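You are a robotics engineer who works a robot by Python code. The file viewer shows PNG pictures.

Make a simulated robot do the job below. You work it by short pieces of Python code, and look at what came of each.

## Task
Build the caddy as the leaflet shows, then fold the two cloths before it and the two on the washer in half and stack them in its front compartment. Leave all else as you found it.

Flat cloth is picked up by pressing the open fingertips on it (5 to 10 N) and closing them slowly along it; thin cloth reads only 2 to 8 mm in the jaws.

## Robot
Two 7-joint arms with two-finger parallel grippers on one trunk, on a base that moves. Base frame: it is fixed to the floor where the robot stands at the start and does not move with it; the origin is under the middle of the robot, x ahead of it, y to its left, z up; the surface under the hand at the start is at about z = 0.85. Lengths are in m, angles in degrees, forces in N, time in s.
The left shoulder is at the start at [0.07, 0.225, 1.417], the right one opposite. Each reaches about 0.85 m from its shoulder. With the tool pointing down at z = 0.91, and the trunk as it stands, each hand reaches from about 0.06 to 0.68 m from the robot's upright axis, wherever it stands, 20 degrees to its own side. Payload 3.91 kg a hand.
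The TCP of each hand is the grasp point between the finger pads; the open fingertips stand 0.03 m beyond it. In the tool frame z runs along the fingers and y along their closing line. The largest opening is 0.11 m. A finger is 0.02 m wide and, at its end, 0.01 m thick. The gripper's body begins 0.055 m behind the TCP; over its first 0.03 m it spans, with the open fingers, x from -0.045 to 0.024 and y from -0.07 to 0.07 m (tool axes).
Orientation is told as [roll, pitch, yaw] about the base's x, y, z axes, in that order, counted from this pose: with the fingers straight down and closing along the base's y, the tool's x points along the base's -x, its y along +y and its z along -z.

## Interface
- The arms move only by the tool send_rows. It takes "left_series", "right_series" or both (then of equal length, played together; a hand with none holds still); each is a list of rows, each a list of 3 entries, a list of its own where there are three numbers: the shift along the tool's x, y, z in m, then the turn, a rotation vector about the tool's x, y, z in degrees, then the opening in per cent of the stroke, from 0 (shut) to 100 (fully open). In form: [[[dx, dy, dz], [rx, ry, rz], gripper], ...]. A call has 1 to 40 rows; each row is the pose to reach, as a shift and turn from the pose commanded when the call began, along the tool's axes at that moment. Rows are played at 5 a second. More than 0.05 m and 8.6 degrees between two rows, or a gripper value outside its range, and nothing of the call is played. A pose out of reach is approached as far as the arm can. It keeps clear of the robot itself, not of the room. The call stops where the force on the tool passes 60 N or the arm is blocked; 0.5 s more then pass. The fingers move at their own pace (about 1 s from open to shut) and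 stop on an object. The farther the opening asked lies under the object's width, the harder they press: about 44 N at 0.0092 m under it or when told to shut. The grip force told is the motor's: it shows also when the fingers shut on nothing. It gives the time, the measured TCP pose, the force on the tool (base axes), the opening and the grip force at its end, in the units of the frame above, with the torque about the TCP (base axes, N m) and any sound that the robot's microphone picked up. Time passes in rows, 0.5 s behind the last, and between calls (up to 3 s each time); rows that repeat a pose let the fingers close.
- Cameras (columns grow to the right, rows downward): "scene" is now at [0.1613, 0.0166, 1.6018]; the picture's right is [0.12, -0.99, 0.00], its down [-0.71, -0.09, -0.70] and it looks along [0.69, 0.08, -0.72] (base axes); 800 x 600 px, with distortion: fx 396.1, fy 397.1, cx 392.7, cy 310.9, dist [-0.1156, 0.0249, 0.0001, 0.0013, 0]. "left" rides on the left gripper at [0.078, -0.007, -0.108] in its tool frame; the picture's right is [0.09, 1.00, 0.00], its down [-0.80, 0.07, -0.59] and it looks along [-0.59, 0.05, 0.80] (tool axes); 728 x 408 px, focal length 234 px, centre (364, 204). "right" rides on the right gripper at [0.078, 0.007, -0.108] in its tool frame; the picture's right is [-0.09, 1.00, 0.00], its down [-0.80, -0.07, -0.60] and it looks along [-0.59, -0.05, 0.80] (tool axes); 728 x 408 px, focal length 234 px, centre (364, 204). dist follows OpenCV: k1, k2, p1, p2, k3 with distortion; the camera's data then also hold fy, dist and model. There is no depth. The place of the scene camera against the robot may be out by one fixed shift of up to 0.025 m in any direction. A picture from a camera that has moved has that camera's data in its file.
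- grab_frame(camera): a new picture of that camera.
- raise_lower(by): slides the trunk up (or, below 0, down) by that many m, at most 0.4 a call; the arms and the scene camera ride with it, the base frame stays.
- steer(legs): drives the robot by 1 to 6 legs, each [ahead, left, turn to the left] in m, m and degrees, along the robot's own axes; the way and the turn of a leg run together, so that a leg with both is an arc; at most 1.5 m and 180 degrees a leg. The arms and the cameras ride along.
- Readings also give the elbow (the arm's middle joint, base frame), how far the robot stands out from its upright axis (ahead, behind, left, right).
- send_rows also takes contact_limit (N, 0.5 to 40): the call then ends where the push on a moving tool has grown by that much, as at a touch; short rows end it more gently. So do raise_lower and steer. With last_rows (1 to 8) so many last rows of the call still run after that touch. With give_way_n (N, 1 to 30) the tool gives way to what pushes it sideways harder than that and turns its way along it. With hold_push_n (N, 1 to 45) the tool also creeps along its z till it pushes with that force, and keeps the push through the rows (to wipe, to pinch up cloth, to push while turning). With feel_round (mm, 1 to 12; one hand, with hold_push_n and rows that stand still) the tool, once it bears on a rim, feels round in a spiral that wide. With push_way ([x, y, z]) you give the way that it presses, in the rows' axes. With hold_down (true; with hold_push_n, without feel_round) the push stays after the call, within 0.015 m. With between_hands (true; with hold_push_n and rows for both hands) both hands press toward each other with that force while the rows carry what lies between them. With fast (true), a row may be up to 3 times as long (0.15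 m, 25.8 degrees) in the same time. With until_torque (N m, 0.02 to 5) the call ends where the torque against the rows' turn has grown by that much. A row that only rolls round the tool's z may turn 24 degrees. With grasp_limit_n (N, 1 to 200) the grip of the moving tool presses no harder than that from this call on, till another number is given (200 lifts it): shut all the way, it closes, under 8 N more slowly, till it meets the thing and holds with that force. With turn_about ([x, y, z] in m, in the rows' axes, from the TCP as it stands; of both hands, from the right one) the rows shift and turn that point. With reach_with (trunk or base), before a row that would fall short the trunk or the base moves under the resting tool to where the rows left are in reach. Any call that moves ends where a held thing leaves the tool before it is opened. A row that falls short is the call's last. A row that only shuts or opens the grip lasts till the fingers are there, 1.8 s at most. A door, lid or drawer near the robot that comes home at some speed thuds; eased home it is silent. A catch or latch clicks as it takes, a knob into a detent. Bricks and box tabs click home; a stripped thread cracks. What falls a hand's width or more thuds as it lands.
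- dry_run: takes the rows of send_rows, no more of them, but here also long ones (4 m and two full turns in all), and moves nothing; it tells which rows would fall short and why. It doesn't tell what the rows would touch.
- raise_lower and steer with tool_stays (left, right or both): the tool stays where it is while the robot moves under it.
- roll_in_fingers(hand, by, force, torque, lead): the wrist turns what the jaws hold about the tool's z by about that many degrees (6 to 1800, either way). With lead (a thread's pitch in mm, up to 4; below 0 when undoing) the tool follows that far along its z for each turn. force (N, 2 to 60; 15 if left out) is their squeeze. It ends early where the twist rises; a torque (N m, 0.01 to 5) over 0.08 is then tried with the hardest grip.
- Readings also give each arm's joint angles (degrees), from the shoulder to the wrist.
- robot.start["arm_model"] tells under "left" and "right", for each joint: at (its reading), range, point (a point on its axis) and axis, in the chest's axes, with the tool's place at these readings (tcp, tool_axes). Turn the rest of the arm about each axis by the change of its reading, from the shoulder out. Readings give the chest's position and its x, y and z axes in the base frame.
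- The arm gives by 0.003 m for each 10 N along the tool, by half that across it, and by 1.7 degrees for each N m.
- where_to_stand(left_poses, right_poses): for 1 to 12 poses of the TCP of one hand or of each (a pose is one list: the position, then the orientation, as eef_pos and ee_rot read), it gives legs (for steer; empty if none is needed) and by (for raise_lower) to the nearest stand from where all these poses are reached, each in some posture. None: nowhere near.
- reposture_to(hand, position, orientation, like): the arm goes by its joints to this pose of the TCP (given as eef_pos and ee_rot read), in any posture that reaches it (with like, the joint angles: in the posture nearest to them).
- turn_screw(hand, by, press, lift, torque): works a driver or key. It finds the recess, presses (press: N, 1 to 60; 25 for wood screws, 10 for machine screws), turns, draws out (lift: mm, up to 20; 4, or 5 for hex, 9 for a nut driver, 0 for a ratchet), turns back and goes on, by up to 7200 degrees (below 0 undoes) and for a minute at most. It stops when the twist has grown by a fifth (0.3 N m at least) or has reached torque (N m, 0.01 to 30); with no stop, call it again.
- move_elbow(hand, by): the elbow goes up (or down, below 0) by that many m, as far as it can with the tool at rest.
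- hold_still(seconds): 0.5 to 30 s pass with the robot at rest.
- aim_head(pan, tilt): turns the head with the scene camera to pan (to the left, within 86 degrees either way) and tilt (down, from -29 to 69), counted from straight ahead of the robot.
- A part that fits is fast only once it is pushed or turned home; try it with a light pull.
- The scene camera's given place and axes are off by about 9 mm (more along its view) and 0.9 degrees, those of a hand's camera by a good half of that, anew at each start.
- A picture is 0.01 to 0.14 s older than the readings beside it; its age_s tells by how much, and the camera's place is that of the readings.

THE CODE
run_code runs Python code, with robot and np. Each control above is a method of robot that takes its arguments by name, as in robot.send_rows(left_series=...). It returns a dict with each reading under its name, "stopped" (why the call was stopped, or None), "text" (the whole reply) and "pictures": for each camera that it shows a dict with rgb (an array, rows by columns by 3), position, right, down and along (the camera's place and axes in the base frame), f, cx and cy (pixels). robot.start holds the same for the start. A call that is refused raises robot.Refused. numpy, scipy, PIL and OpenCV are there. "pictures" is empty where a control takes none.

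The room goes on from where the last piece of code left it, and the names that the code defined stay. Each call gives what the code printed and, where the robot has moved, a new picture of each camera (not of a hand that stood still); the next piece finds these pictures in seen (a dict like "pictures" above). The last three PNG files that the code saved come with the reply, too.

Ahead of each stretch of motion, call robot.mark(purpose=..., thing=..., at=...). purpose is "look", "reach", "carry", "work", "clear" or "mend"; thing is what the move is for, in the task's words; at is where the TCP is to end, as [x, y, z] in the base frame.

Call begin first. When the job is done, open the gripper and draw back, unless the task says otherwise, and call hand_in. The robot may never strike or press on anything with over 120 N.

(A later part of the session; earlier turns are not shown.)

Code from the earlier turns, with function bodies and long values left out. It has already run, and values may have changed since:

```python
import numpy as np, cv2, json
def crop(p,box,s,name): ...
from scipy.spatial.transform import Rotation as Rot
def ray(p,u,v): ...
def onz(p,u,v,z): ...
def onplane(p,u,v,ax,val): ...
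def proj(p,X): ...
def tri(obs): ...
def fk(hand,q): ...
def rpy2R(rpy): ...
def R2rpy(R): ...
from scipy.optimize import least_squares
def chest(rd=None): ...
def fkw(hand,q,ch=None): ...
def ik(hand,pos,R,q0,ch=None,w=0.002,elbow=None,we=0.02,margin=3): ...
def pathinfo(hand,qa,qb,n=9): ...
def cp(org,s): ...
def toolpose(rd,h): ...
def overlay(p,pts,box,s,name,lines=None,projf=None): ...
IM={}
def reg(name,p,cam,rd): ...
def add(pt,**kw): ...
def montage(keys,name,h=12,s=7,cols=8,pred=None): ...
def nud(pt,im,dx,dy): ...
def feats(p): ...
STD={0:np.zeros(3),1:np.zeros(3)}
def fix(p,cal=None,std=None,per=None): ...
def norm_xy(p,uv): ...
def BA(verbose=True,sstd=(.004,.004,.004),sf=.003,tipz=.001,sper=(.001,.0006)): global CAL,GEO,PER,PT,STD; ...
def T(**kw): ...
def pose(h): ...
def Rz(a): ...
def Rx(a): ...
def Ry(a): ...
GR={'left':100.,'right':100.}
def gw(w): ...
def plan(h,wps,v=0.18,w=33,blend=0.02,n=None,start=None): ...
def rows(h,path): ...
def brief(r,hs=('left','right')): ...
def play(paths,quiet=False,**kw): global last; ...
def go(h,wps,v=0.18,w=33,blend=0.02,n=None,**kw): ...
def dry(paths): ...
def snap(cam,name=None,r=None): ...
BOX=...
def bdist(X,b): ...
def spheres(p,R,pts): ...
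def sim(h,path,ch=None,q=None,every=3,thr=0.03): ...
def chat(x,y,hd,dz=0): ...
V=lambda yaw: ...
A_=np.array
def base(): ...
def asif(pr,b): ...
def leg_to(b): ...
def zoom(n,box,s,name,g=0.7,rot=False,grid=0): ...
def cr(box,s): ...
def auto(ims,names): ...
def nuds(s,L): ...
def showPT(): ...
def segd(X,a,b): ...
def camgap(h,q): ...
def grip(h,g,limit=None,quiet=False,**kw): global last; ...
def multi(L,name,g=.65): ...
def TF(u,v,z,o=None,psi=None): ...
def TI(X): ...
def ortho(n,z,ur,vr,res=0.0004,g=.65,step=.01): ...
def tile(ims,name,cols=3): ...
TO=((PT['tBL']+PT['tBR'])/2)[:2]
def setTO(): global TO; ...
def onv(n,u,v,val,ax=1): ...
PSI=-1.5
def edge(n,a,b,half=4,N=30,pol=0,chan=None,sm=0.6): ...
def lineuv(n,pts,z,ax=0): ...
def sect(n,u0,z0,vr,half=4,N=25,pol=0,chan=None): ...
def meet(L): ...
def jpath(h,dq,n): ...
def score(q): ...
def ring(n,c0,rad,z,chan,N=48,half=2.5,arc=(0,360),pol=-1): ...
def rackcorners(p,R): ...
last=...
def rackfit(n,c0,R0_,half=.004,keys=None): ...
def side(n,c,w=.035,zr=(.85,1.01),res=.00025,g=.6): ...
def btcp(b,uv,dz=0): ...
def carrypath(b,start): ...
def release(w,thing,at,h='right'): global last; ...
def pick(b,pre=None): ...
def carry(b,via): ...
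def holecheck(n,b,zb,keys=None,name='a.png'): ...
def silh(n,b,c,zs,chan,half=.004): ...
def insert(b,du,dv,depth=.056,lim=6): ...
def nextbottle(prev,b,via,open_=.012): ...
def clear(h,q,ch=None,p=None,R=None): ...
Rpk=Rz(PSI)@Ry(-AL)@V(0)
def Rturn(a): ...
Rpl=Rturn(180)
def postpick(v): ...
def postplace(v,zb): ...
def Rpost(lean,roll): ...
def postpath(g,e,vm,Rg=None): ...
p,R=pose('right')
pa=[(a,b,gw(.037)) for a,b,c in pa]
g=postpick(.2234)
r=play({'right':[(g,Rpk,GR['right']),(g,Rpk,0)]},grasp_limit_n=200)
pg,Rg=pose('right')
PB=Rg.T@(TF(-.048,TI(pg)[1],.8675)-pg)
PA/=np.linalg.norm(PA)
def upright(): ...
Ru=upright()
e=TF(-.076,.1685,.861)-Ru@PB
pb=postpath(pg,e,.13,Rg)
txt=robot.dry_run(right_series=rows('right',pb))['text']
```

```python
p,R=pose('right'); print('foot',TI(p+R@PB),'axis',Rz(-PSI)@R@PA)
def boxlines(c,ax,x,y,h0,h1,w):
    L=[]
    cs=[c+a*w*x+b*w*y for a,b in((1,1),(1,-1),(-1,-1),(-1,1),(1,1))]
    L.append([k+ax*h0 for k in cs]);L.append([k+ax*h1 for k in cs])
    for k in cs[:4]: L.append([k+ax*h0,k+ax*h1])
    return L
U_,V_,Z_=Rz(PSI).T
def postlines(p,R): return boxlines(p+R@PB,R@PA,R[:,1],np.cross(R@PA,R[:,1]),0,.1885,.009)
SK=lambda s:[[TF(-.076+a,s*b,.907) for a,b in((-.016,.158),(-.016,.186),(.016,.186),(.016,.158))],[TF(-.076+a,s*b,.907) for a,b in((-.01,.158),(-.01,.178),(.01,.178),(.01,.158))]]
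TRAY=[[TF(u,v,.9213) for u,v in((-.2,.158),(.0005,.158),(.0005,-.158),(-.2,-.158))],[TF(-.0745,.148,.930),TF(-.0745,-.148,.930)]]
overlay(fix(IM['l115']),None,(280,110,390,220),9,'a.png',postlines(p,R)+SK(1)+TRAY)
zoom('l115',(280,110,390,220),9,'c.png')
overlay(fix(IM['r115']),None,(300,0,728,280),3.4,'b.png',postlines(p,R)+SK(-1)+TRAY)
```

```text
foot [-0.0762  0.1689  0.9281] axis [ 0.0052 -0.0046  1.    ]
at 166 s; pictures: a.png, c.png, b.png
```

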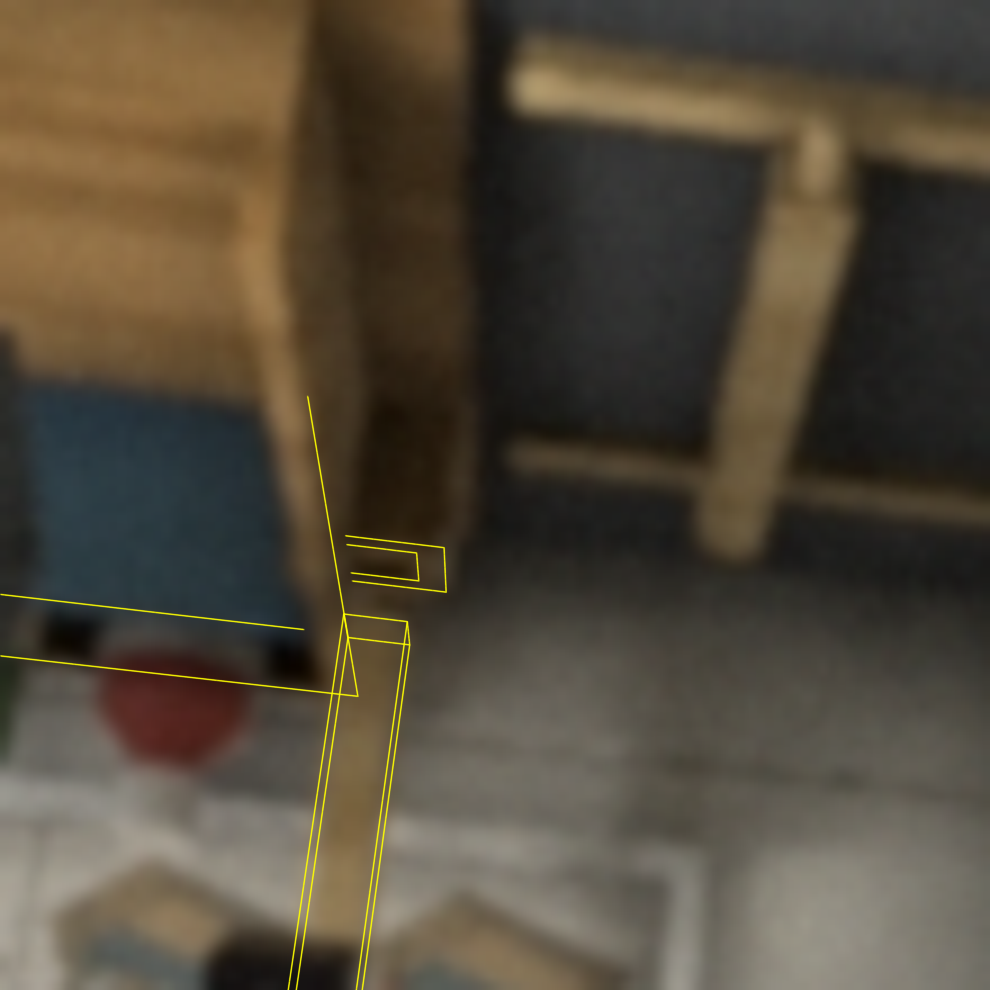

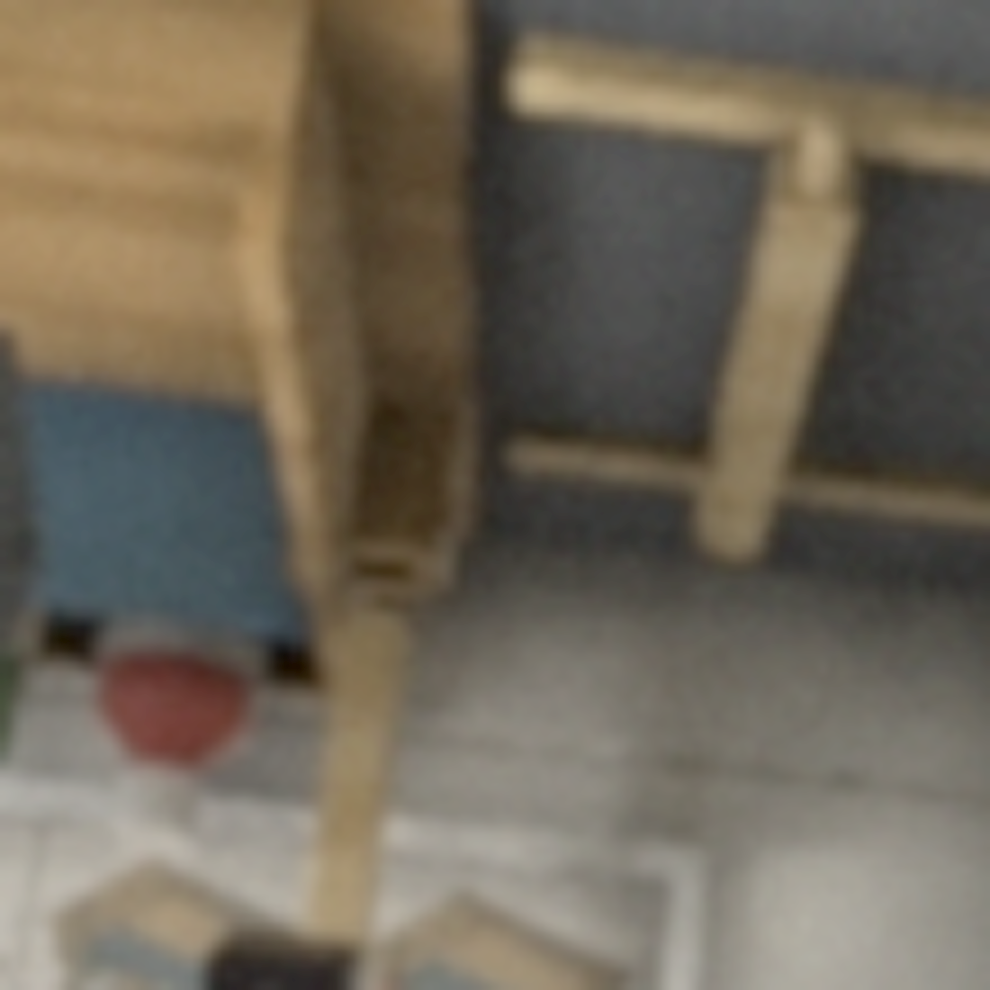

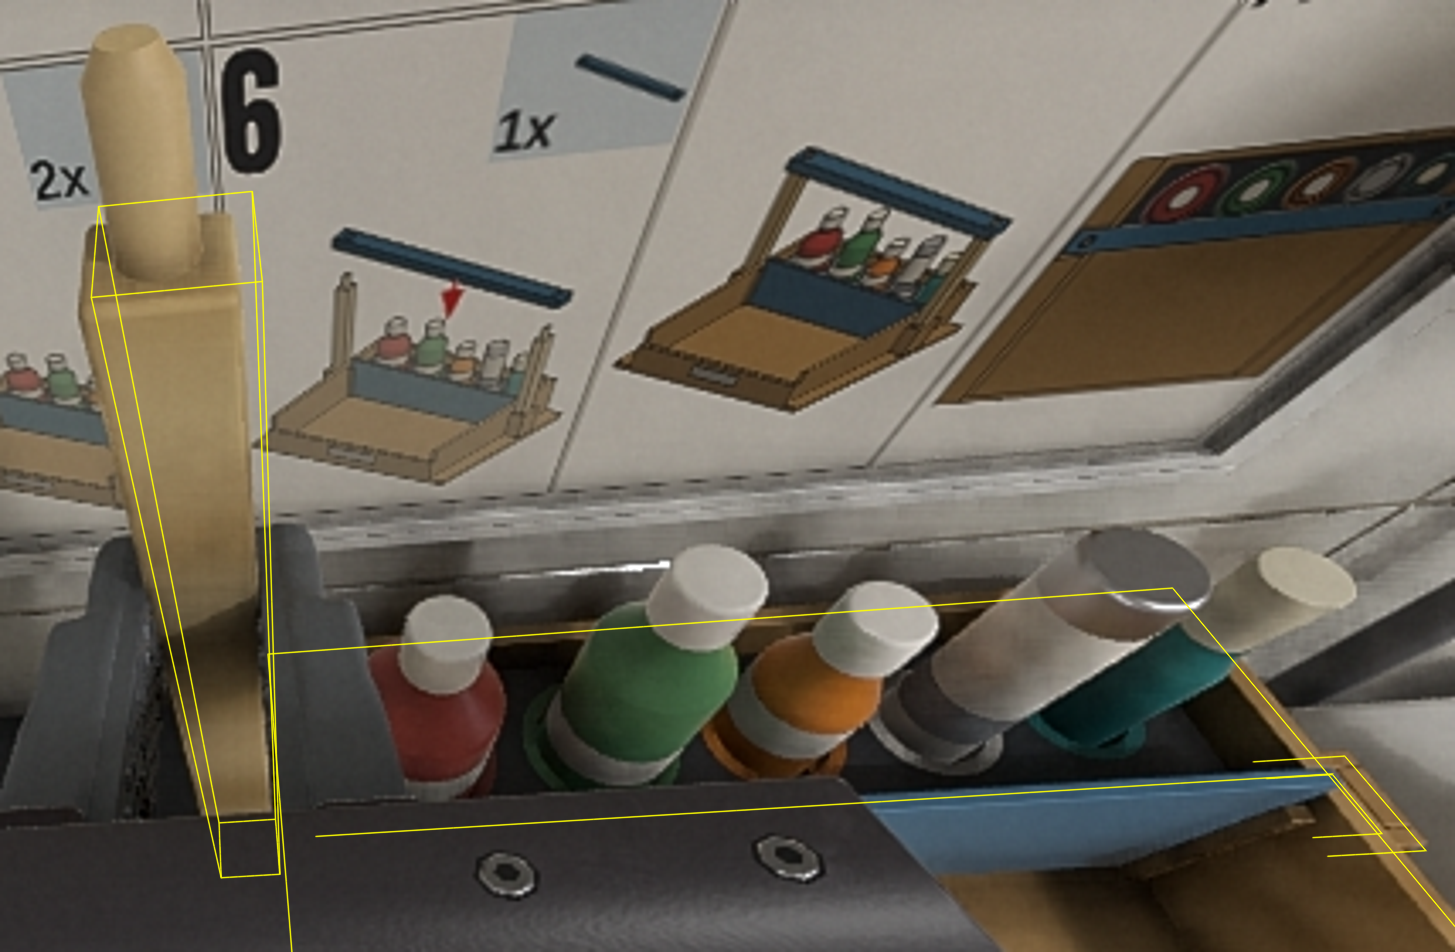

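```python
def postfit(n,PB,PA,verbose=True):
    """fit the two long edges of the post's face toward the camera; returns foot and axis in the tool frame"""
    f=fix(IM[n]); t,R=IM[n]['tool']; N=np.cross(PA,[0,1.,0]); N=N*np.sign(-N[2])   # toward the hand
    out=[]
    for sg in(-1,1):
        a,b=[proj(f,t+R@(PB+PA*s+N*.009+[0,sg*.009,0]))[0] for s in(.18,.142)]
        E=list(edge(n,a,b,half=6,N=25))
        a,b=[proj(f,t+R@(PB+PA*s+N*.009+[0,sg*.009,0]))[0] for s in(.10,.06)]
        if max(a[1],b[1])<236: E+=list(edge(n,a,b,half=4,N=15))
        P=[]
        for u,v in E:
            o,d=ray(f,u,v); o=R.T@(o-t); d=R.T@d; X=o+d*((PB+N*.009-o)@N)/(d@N); P.append([(X-PB)@PA,X[1]])
        P=A_(P); s=least_squares(lambda c:c[0]+c[1]*P[:,0]-P[:,1],[sg*.009,0],loss='cauchy',f_scale=.0002); out.append(s.x)
        if verbose: print(n,sg,'y at foot %.4f at grip %.4f at top %.4f'%(s.x[0],s.x[0]+s.x[1]*.125,s.x[0]+s.x[1]*.185),len(P),np.median(np.abs(s.fun)).round(5))
    return (out[0]+out[1])/2
print(postfit('r114',PB,PA),postfit('r115',PB,PA))
multi([('r114',(300,0,400,245),4),('r115',(300,0,400,245),4)],'a.png')
```

```text
r114 -1 y at foot -0.0076 at grip -0.0083 at top -0.0086 40 3e-05
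r114 1 y at foot 0.0097 at grip 0.0093 at top 0.0091 40 6e-05
r115 -1 y at foot -0.0100 at grip -0.0103 at top -0.0104 38 7e-05
r115 1 y at foot 0.0079 at grip 0.0075 at top 0.0073 39 9e-05
[ 0.001  -0.0041] [-0.001  -0.0031]
at 166 s; pictures: a.png
```

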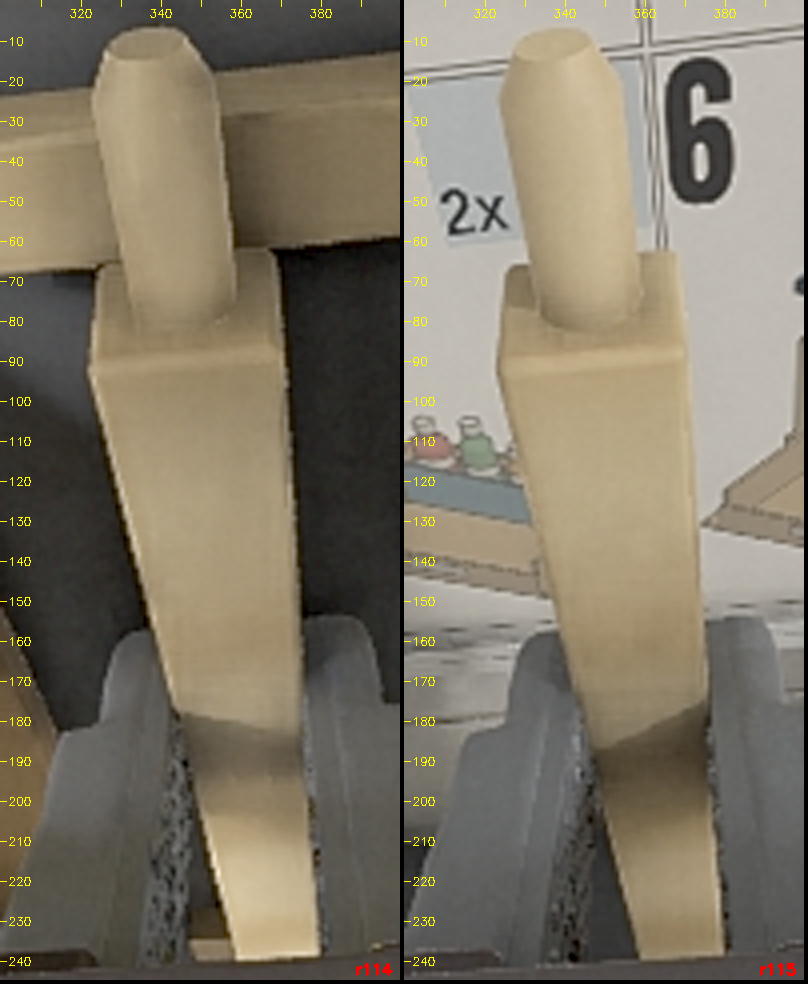

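```python
for k,p_ in IM.items():
    if p_['cam']=='right':
        t,R=p_['tool']; A0=np.stack([p_['right'],p_['down'],p_['along']],1); M=R.T@A0
        if k=='r0': M0=M
        print(k,(R.T@(p_['position']-t)*1000).round(1),Rot.from_matrix(M@M0.T).as_rotvec(degrees=True).round(2),end=' | ')
print(list(last.keys()))
```

```text
r0 [  77.3    7.1 -108.9] [-0. -0. -0.] | r3 [  77.2    7.1 -109.1] [-0.05  0.06 -0.01] | r5 [  77.2    7.1 -108.9] [-0.02  0.01  0.02] | r8 [  77.3    7.  -109.1] [-0.03  0.04 -0.02] | r9 [  77.5    6.4 -109.2] [-0.07  0.05 -0.02] | r10 [  77.5    6.6 -109.2] [-0.02  0.03 -0.03] | r11 [  76.8    7.1 -109. ] [-0.08  0.1  -0.03] | r12 [  77.2    7.  -108.9] [-0.08 -0.02 -0.03] | r13 [  77.1    7.  -108.9] [-0.09  0.08  0.  ] | r14 [  77.4    6.3 -109.1] [-0.08  0.02 -0.  ] | r15 [  77.6    6.4 -109.2] [-0.1   0.04 -0.03] | r16 [  77.5    6.5 -109.1] [-0.03  0.08  0.01] | r17 [  77.5    6.6 -109.2] [-0.05  0.07  0.05] | r18 [  77.4    6.4 -109.1] [-0.11  0.04 -0.05] | r19 [  77.3    6.6 -109.1] [-0.03  0.06  0.06] | r20 [  77.2    6.6 -109.1] [-0.06  0.07 -0.04] | r21 [  77.2    6.5 -109.1] [-0.13  0.06 -0.02] | r22 [  77.3    6.6 -109. ] [-0.08  0.   -0.01] | r23 [  77.3    6.5 -109. ] [-0.08  0.03  0.03] | r24 [  77.2    6.7 -109.1] [-0.01  0.08  0.06] | r25 [  77.2    6.5 -108.9] [-0.08  0.02  0.01] | r26 [  77.     7.2 -109.1] [-0.06  0.07 -0.03] | r27 [  77.7    7.  -109.6] [-0.08  0.01 -0.05] | r28 [  77.     7.  -109.1] [-0.09  0.05 -0.03] | r29 [  77.1    7.1 -108.9] [-0.12  0.01 -0.03] | r30 [  77.     7.2 -108.9] [0.   0.08 0.02] | r31 [  77.     6.9 -108.8] [-0.1   0.03 -0.02] | r32 [  77.1    7.1 -108.8] [-0.04  0.03 -0.02] | r101 [  77.1    7.1 -108.9] [-0.06  0.07 -0.01] | r102 [  76.9    7.  -108.8] [-0.1   0.08 -0.03] | r103 [  77.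     7.2 -109. ] [-0.06  0.06 -0.03] | r105 [  77.1    7.  -108.7] [-0.07 -0.01 -0.03] | r106 [  77.     7.1 -108.8] [-0.07  0.05 -0.03] | r107 [  77.1    7.2 -108.8] [-0.02 -0.01  0.04] | r109 [  77.     7.1 -109. ] [-0.07  0.05  0.03] | r110 [  76.9    7.  -108.9] [-0.07  0.03 -0.05] | r111 [  77.     7.2 -108.8] [-0.05  0.05  0.03] | r112 [  76.8    7.2 -108.9] [-0.    0.06  0.03] | r113 [  77.2    7.3 -109. ] [-0.04 -0.01  0.02] | r114 [  77.1    7.  -108.7] [-0.09  0.02  0.02] | r115 [  78.6    6.7 -108.5] [0.04 0.02 0.01] | ['stopped', 'text', 'clock', 'left_eef_pos', 'left_ee_rot', 'left_contact_force', 'left_moment', 'left_width', 'left_gripper_force', 'left_joint angles', 'left_elbow', 'right_eef_pos', 'right_ee_rot', 'right_contact_force', 'right_moment', 'right_width', 'right_gripper_force', 'right_joint angles', 'right_elbow', "right joints allow a turn about the tool's z of", 'trunk travel left (down, up)', 'robot x, y, heading', 'stands out', 'chest position', 'chest axes', 'head pan, tilt', 'stops so far', 'pictures']
at 166 s; pictures: none, as the robot has not moved
```

```python
sh=A_([0.0016,-0.0007,0]); TO=TO+sh[:2]
for k in PT: PT[k]=PT[k]+sh
s3_=STD[3].copy()
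for k in STD: STD[k]=STD[k]+[sh[0],sh[1],0]
STD[3]=np.zeros(3); REFSTAND=3
print(postfit('r114',PB,PA,False),postfit('r115',PB,PA,False))
PB=PB+PA*0.0016; PB[1]=0.0003
def lowerpost(u,v,zb,n=14,lim=6,Rr=None):
    p,R=pose('right'); Rr=Ru if Rr is None else Rr; z0=(p+R@PB)[2]
    pth=[(TF(u,v,z)-Rr@PB,Rr,0) for z in np.r_[z0,np.linspace(z0-.003,zb,n)]]
    r=play({'right':pth},contact_limit=lim); p,R=pose('right'); print('foot',TI(p+R@PB),'axis',Rz(-PSI)@R@PA); return (p+R@PB)[2]
robot.mark(purpose="work",thing="first post",at=[float(x) for x in TF(-.0752,.1683,.861)-Ru@PB])
lowerpost(-.0752,.1683,.855); snap('right','r116'); snap('left','l116'); zoom('l116',(280,110,390,220),7,'c.png')
```

```text
[ 0.0003 -0.0043] [-0.0001 -0.0036]
t=169.3 stopped=stopped in row 15 (right hand): the force on the tool changed by as much as was asked; the commanded pose now lies on the row's line, as far along as the tool got
 right: [0.9587, 0.8356, 0.996] [-0.3, 68.1, 178.4] F=[1.3, 1.6, -1.6] M=[-0.4, -0.13, -0.01] w=0.0168 g=43.9 q=[48.6, 29.6, -89.0, 63.0, 29.2, -59.5, -96.0] el=[0.645, 0.559, 1.2381]
 right joints allow a turn about the tool's z of: [250.0, -180.0] | stops so far: 1 | stopped in row 15 (right hand): the force on the tool changed by as much as was asked; the commanded pose now lies on the row's line, as far along as the tool got
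foot [-0.0751  0.1684  0.8651] axis [-0.0017 -0.002   1.    ]
at 169 s; pictures: scene, right, c.png
```

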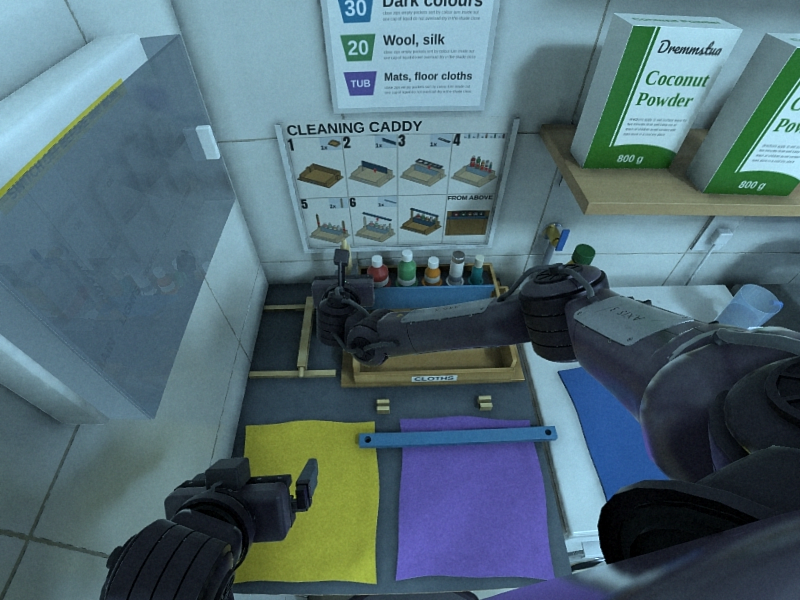

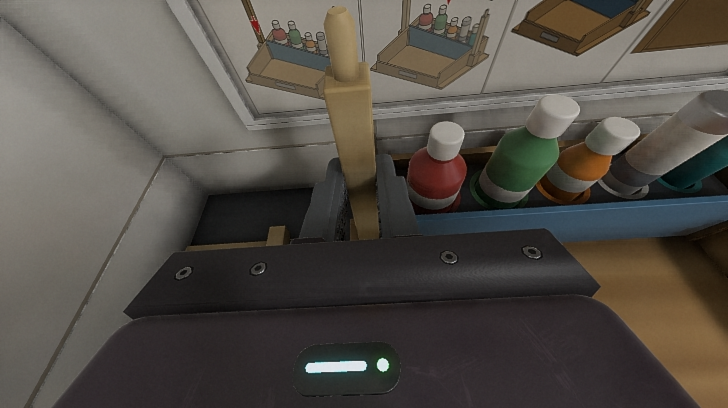

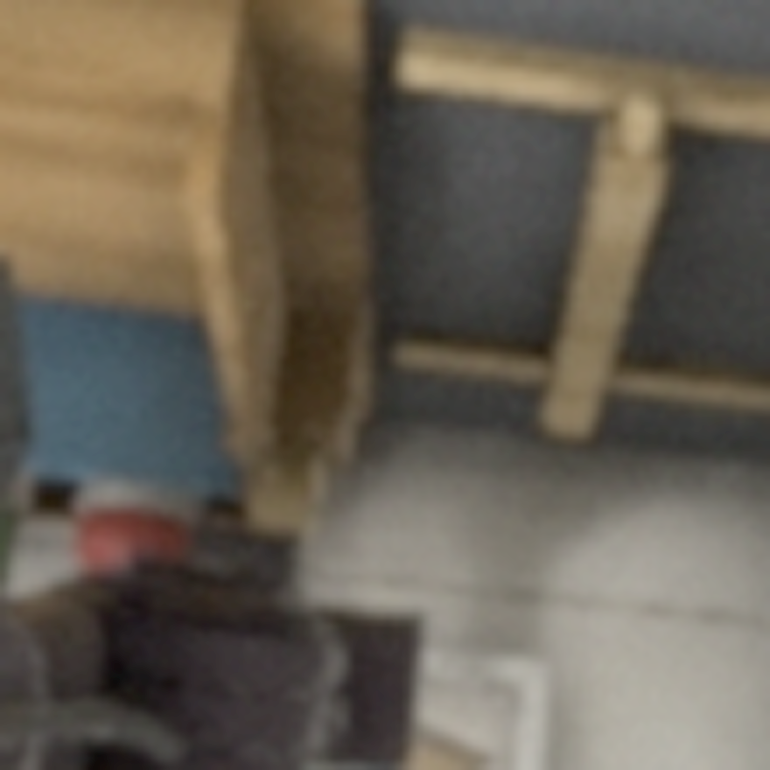

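```python
PB=PB-PA*0.0032
p,R=pose('right'); print(TI(p+R@PB))
robot.mark(purpose="work",thing="first post",at=[float(x) for x in p])
last=robot.send_rows(right_series=[[[0,0,0],[0,0,0],0.]]*6,hold_push_n=42,push_way=[float(x) for x in R.T@[0,0,-1]]); brief(last,('right',))
p,R=pose('right'); print(TI(p+R@PB)); snap('right','r117')
```

```text
[-0.0751  0.1684  0.8619]
t=170.9 stopped=None
 right: [0.9589, 0.8357, 0.9893] [-1.6, 70.3, 176.5] F=[0.5, -3.5, 32.3] M=[-0.5, -0.74, 0.15] w=0.0168 g=43.9 q=[48.4, 26.4, -90.8, 57.1, 31.3, -57.8, -94.6] el=[0.641, 0.574, 1.2321]
 right joints allow a turn about the tool's z of: [250.0, -170.0] | stops so far: 1
[-0.0698  0.1693  0.8561]
at 171 s; pictures: scene, right, left
```

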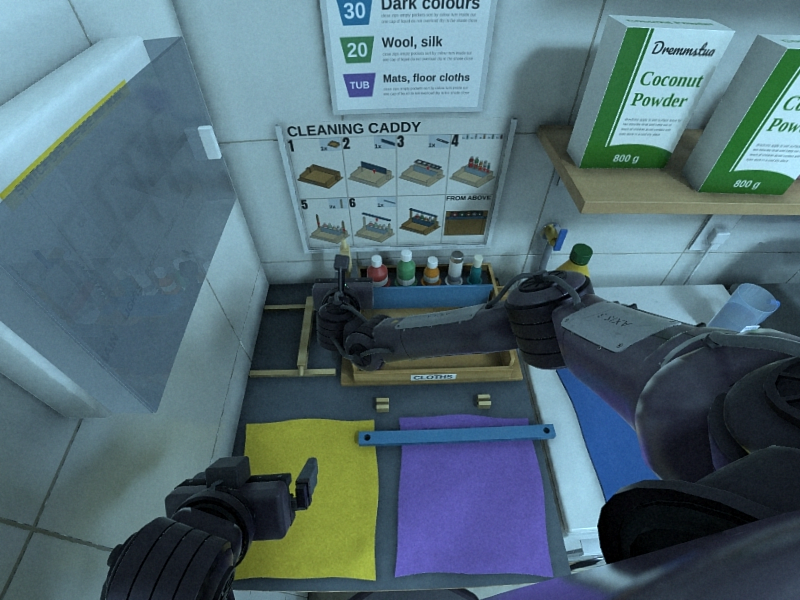

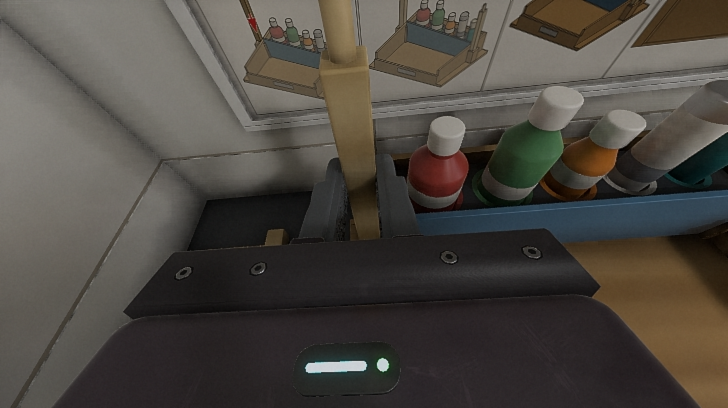

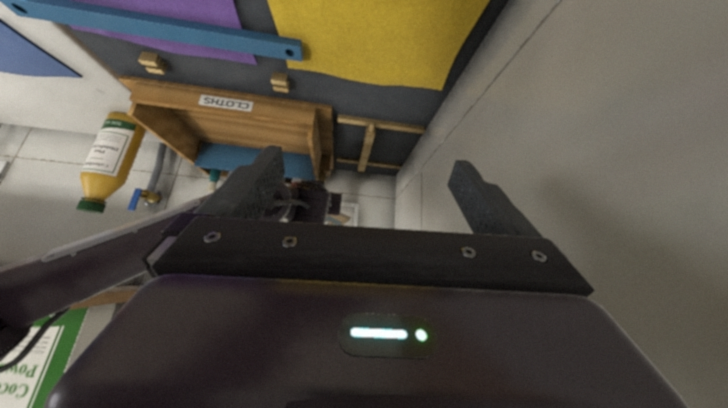

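```python
multi([('r116',(300,30,400,130),7),('r117',(300,30,400,130),7)],'a.png')
for n,row in(('r116',88.5),('r117',69.5)):
    e=edge(n,(330,row+1.5),(362,row-1.5),half=4,N=10); print(n,np.median([onv(n,u,v,-.0842,0) for u,v in e],axis=0),e[:,1].round(1))
print(last['text'][-400:])
```

```text
r116 [-0.0842  0.1692  1.0516] [92.5 92.4 87.1 86.7 86.8 86.6 86.  90.3 89.7 89.5]
r117 [-0.0842  0.1679  1.0514] [69.1 68.9 68.6 68.4 67.9 67.5 67.2 66.7 66.3 65.7]
t_elbow: [0.641, 0.574, 1.2321]
right joints allow a turn about the tool's z of: [250.0, -170.0]
trunk travel left (down, up): [-0.911, 0.029]
robot x, y, heading: [0.2291, 0.7301, 29.9]
stands out: [0.72, 0.26, 0.44, 0.41]
chest position: [0.2273, 0.7322, 1.4164]
chest axes: [[0.868, 0.4966, 0.0026], [-0.4966, 0.868, -0.0012], [-0.0028, -0.0002, 1.0]]
head pan, tilt: [-32.1, 50.0]
stops so far: 1
at 171 s; pictures: a.png
```

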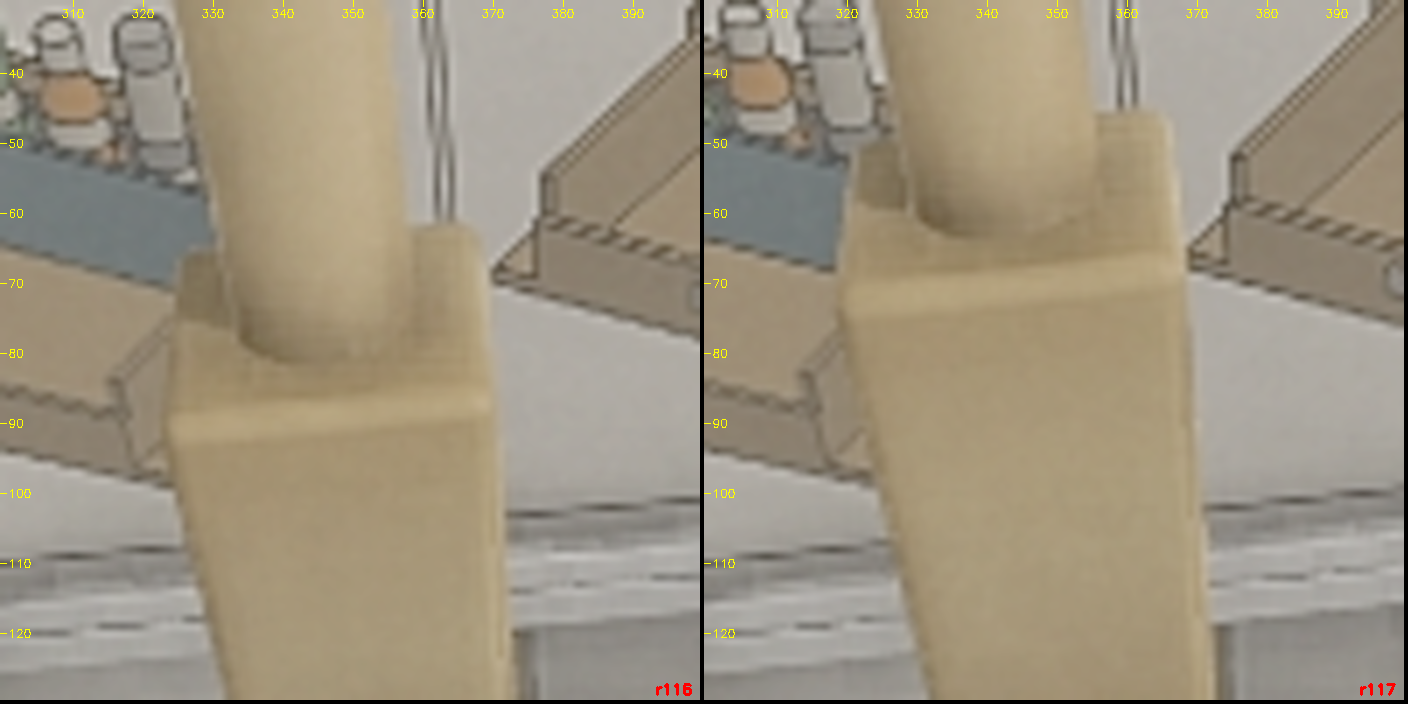

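```python
p,R=pose('right')
robot.mark(purpose="clear",thing="first post",at=[float(x) for x in TF(-.16,.168,1.02)])
last=robot.send_rows(right_series=[[[0,0,0],[0,0,0],0.]]*3,hold_push_n=2,push_way=[float(x) for x in R.T@[0,0,-1]]); brief(last,('right',))
BOX['postL']=(list(TF(-.085,.158,.86)-[0,0,0]),list(TF(-.065,.178,1.072)))
g=postpick(.2687)+[.0,0,0]
p,R=pose('right')
pa=plan('right',[(p+Rz(PSI)@[-.06,0,.02],Rpl,gw(.04)),(TF(-.19,.15,1.04),Rpost(68,140),None),(TF(-.195,.16,1.04),Rpost(64,35),None),(TF(-.19,.235,1.0),Rpost(45,0),None),(g+[0,0,.05],Rpk,None),(g,Rpk,None)],w=42,blend=.015)
pa=[(a,b,gw(.04)) for a,b,c in pa]
e=postplace(-.1685,.861)
def postpath2(g,e,Rg,Ru):
    return plan('right',[(g+[-.004,0,.05],Rg,None),(TF(-.21,.245,1.0),Rpost(45,0),None),(TF(-.215,.17,1.06),Rpost(64,10),None),(TF(-.20,0.0,1.085),Rpost(68,80),None),(TF(-.195,-.10,1.08),Rpost(68,165),None),(TF(-.175,-.17,1.066),Rpost(68,180),None),(e+[0,0,.065],Ru,None)],start=(g,Rg),w=42,blend=.015)
pb=postpath2(g,e,Rpk,Rpl)
q=sim('right',pa,every=4); sim('right',pb+[(e,Rpl,0)],q=q,every=4); dry({'right':pa}); dry({'right':pa+pb})
print([TI(p_+R_@PB).round(3) for p_,R_,_ in pb[::2]])
```

```text
t=171.8 stopped=None
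 right: [0.9607, 0.8358, 0.9898] [-0.4, 68.7, 178.1] F=[2.0, -1.0, 2.8] M=[-0.23, -0.17, 0.15] w=0.0168 g=43.6 q=[48.5, 28.3, -89.7, 60.5, 29.7, -58.7, -95.2] el=[0.644, 0.566, 1.235]
 right joints allow a turn about the tool's z of: [250.0, -180.0] | stops so far: 1
0 [0.953 0.836 0.992] [ 49.  28. -90.  62.  30. -60. -96.] el [0.64 0.56 1.23]  {}
4 [0.883 0.829 1.025] [ 49.  34. -97.  80.  50. -71. -92.] el [0.65 0.53 1.24]  {}
8 [0.863 0.821 1.04 ] [ 44.  34. -92.  84.  66. -71. -77.] el [0.64 0.53 1.23]  {}
12 [0.862 0.824 1.04 ] [ 37.  31. -81.  83.  69. -66. -54.] el [0.61 0.53 1.2 ]  {}
16 [0.86  0.827 1.04 ] [ 30.  27. -69.  84.  69. -61. -30.] el [0.59 0.54 1.18]  {}
20 [0.86  0.843 1.033] [ 25.  20. -58.  82.  65. -57.  -5.] el [0.56 0.56 1.16]  {}
24 [0.866 0.905 0.997] [ 25.   2. -37.  68.  51. -59.  17.] el [0.53 0.64 1.15]  {}
28 [0.876 0.938 0.895] [ 42. -10. -15.  28.  24. -53.  28.] el [0.56 0.72 1.21]  {}
29 [0.876 0.938 0.887] [ 43. -10. -15.  23.  22. -51.  30.] el [0.56 0.73 1.21]  {}
0 [0.875 0.938 0.895] [ 41. -10. -15.  28.  24. -53.  29.] el [0.56 0.72 1.21]  {}
4 [0.848 0.914 0.998] [ 25.   2. -41.  69.  54. -60.  17.] el [0.53 0.64 1.15]  {}
8 [0.841 0.817 1.063] [ 20.  23. -56.  92.  75. -53.  -7.] el [0.55 0.53 1.15]  {}
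12 [0.845 0.737 1.075] [ 17.  41. -60. 103.  73. -57. -29.] el [0.57 0.45 1.19]  {}
16 [0.85  0.664 1.085] [ 15.  60. -63. 111.  64. -58. -42.] el [0.57 0.38 1.26]  {}
20 [0.851 0.625 1.083] [ 16.  70. -68. 114.  59. -57. -62.] el [0.58 0.35 1.3 ]  {}
24 [0.852 0.587 1.081] [ 17.  78. -72. 115.  54. -54. -84.] el [0.57 0.33 1.34]  {}
28 [0.878 0.502 1.066] [ 15.  88. -74. 108.  43. -44. -93.] el [0.56 0.32 1.39]  {'shelf': 0.018}
32 [0.95  0.499 0.994] [ 20.  72. -72.  83.  33. -35. -89.] el [0.58 0.35 1.31]  {'ybottle': 0.01}
every row is in reach
every row is in reach
[array([-0.047,  0.269,  0.875]), array([-0.056,  0.263,  0.947]), array([-0.077,  0.245,  1.03 ]), array([-0.094,  0.207,  1.104]), array([-0.103,  0.186,  1.133]), array([-0.107,  0.175,  1.126]), array([-0.114,  0.159,  1.113]), array([-0.122,  0.136,  1.093]), array([-0.132,  0.11 ,  1.068]), array([-0.144,  0.089,  1.036]), array([-0.155,  0.058,  1.006]), array([-0.164,  0.019,  0.98 ]), array([-0.17 , -0.026,  0.96 ]), array([-0.171, -0.083,  0.947]), array([-0.148, -0.166,  0.932]), array([-0.083, -0.169,  0.925])]
at 172 s; pictures: scene, left
```

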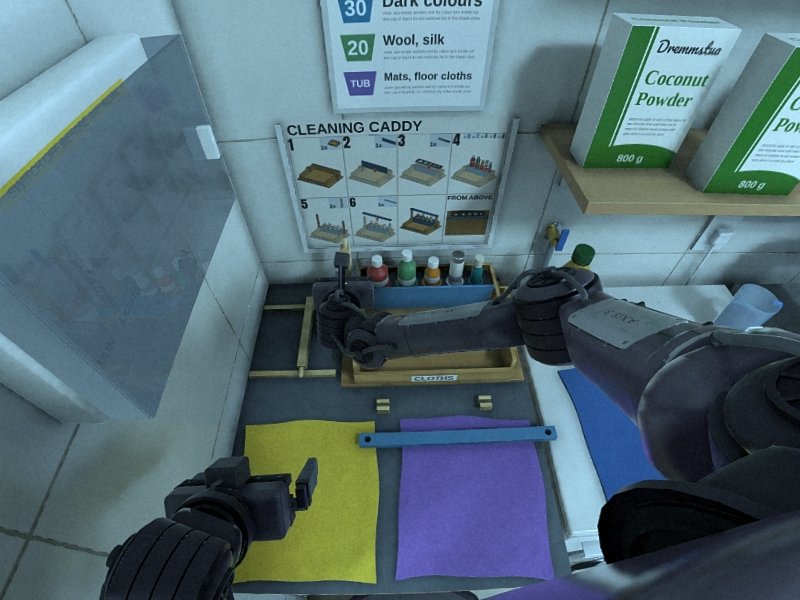

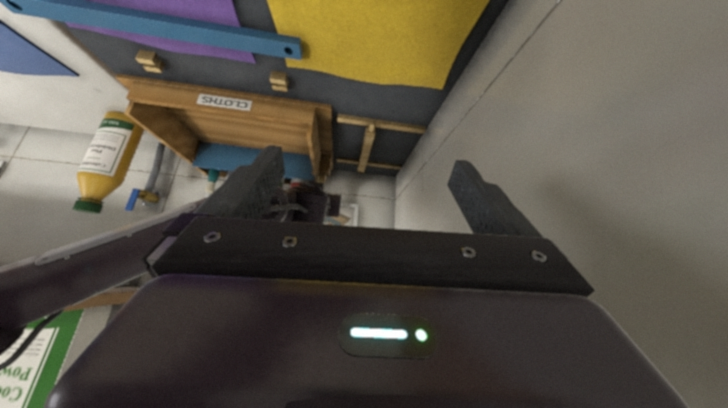

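```python
release(.04,"first post",TF(-.16,.168,1.02))
robot.mark(purpose="reach",thing="second post",at=[float(x) for x in g])
play({'right':pa}); snap('right','r118'); snap('scene','s118'); print(pose('right')[0]-g, TI(pose('right')[0]))
f=fix(IM['r118'])
for v in(.2597,.2777):
    a,b=proj(f,[TF(-.228,v,.8765),TF(-.13,v,.8765)]); print(lineuv('r118',edge('r118',a,b,half=7),.8765,1))
```

```text
t=180.4 stopped=None
 right: [0.8736, 0.9381, 0.8854] [0.0, -21.6, -1.5] F=[1.0, 1.4, -1.2] M=[-0.21, 0.06, 0.09] w=0.0396 g=0.0 q=[40.6, -10.2, -14.0, 27.8, 24.1, -52.1, 27.3] el=[0.554, 0.724, 1.206]
 right joints allow a turn about the tool's z of: [170.0, -280.0] | stops so far: 1
[-0.0022  0.     -0.0016] [-0.1831  0.2687  0.8854]
at0 0.2608 mid 0.2605 slope 0.11 deg rms 0.0000 range -0.228..-0.130
at0 0.2788 mid 0.2783 slope 0.16 deg rms 0.0001 range -0.228..-0.130
at 180 s; pictures: scene, right
```

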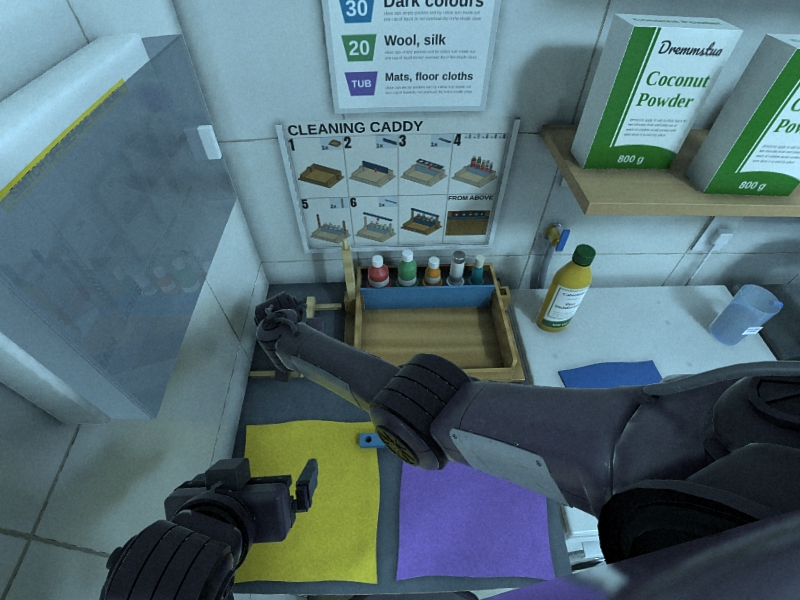

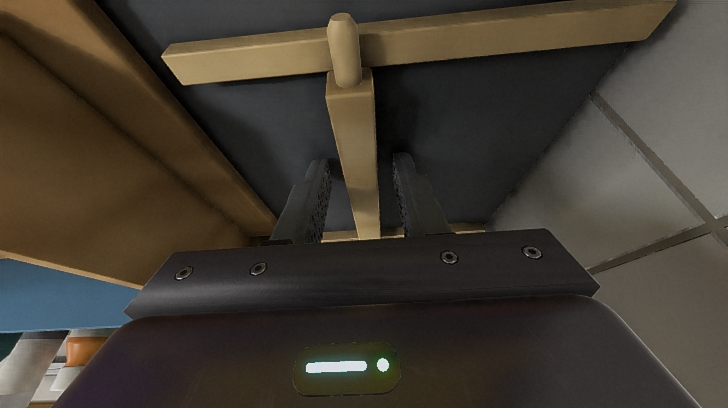

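```python
p,R=pose('right')
r=play({'right':[(p+[0,.0006,.0005],R,0)]}); snap('right','r119')
pg,Rg=pose('right')
PB=Rg.T@(TF(-.048,TI(pg)[1],.8675)-pg); PA=Rg.T@(Rz(PSI)@[-1,0,0]); PA[1]=0; PA/=np.linalg.norm(PA); PB[1]=0
print(PB,PA,postfit('r119',PB,PA)); PB[1]=.0003
Ru=upright(); e=TF(-.0748,-.169,.861)-Ru@PB
pb=postpath2(pg,e,Rg,Ru)
txt=robot.dry_run(right_series=rows('right',pb))['text']; print(txt,len(pb))
if 'every row' in txt and .014<r['right_width']<.02:
    robot.mark(purpose="carry",thing="second post",at=[float(x) for x in e])
    play({'right':pb}); snap('right','r120'); snap('scene','s120'); p,R=pose('right'); print('foot',TI(p+R@PB),'axis',Rz(-PSI)@R@PA)
    overlay(fix(IM['s120']),None,(460,230,540,330),9,'a.png',postlines(p,R)+SK(-1)+TRAY); zoom('s120',(460,230,540,330),9,'c.png')
    overlay(fix(IM['r120']),None,(0,0,420,280),3.4,'b.png',postlines(p,R)+SK(1)+TRAY)
```

```text
t=181.2 stopped=None
 right: [0.8739, 0.9386, 0.8858] [0.0, -21.6, -1.5] F=[0.3, -0.1, -1.4] M=[-0.04, -0.07, 0.13] w=0.0172 g=44.8 q=[40.9, -10.2, -14.0, 27.5, 24.0, -52.2, 27.4] el=[0.555, 0.725, 1.207]
 right joints allow a turn about the tool's z of: [170.0, -280.0] | stops so far: 1
r119 -1 y at foot -0.0079 at grip -0.0088 at top -0.0092 25 3e-05
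r119 1 y at foot 0.0086 at grip 0.0087 at top 0.0087 25 7e-05
[-0.1186  0.      0.0666] [ 0.9298  0.     -0.3681] [ 0.0004 -0.0032]
every row is in reach 32
t=188.8 stopped=None
 right: [0.952, 0.4992, 1.0611] [-0.2, 68.4, 178.2] F=[1.4, 0.9, -3.3] M=[-0.15, -0.18, 0.26] w=0.0168 g=44.4 q=[19.0, 82.6, -66.9, 95.5, 28.4, -38.8, -86.9] el=[0.573, 0.329, 1.365]
 right joints allow a turn about the tool's z of: [260.0, -80.0] | stops so far: 1
foot [-0.0749 -0.1682  0.9263] axis [-0.     -0.0013  1.    ]
at 189 s; pictures: scene, right, a.png, c.png, b.png
```

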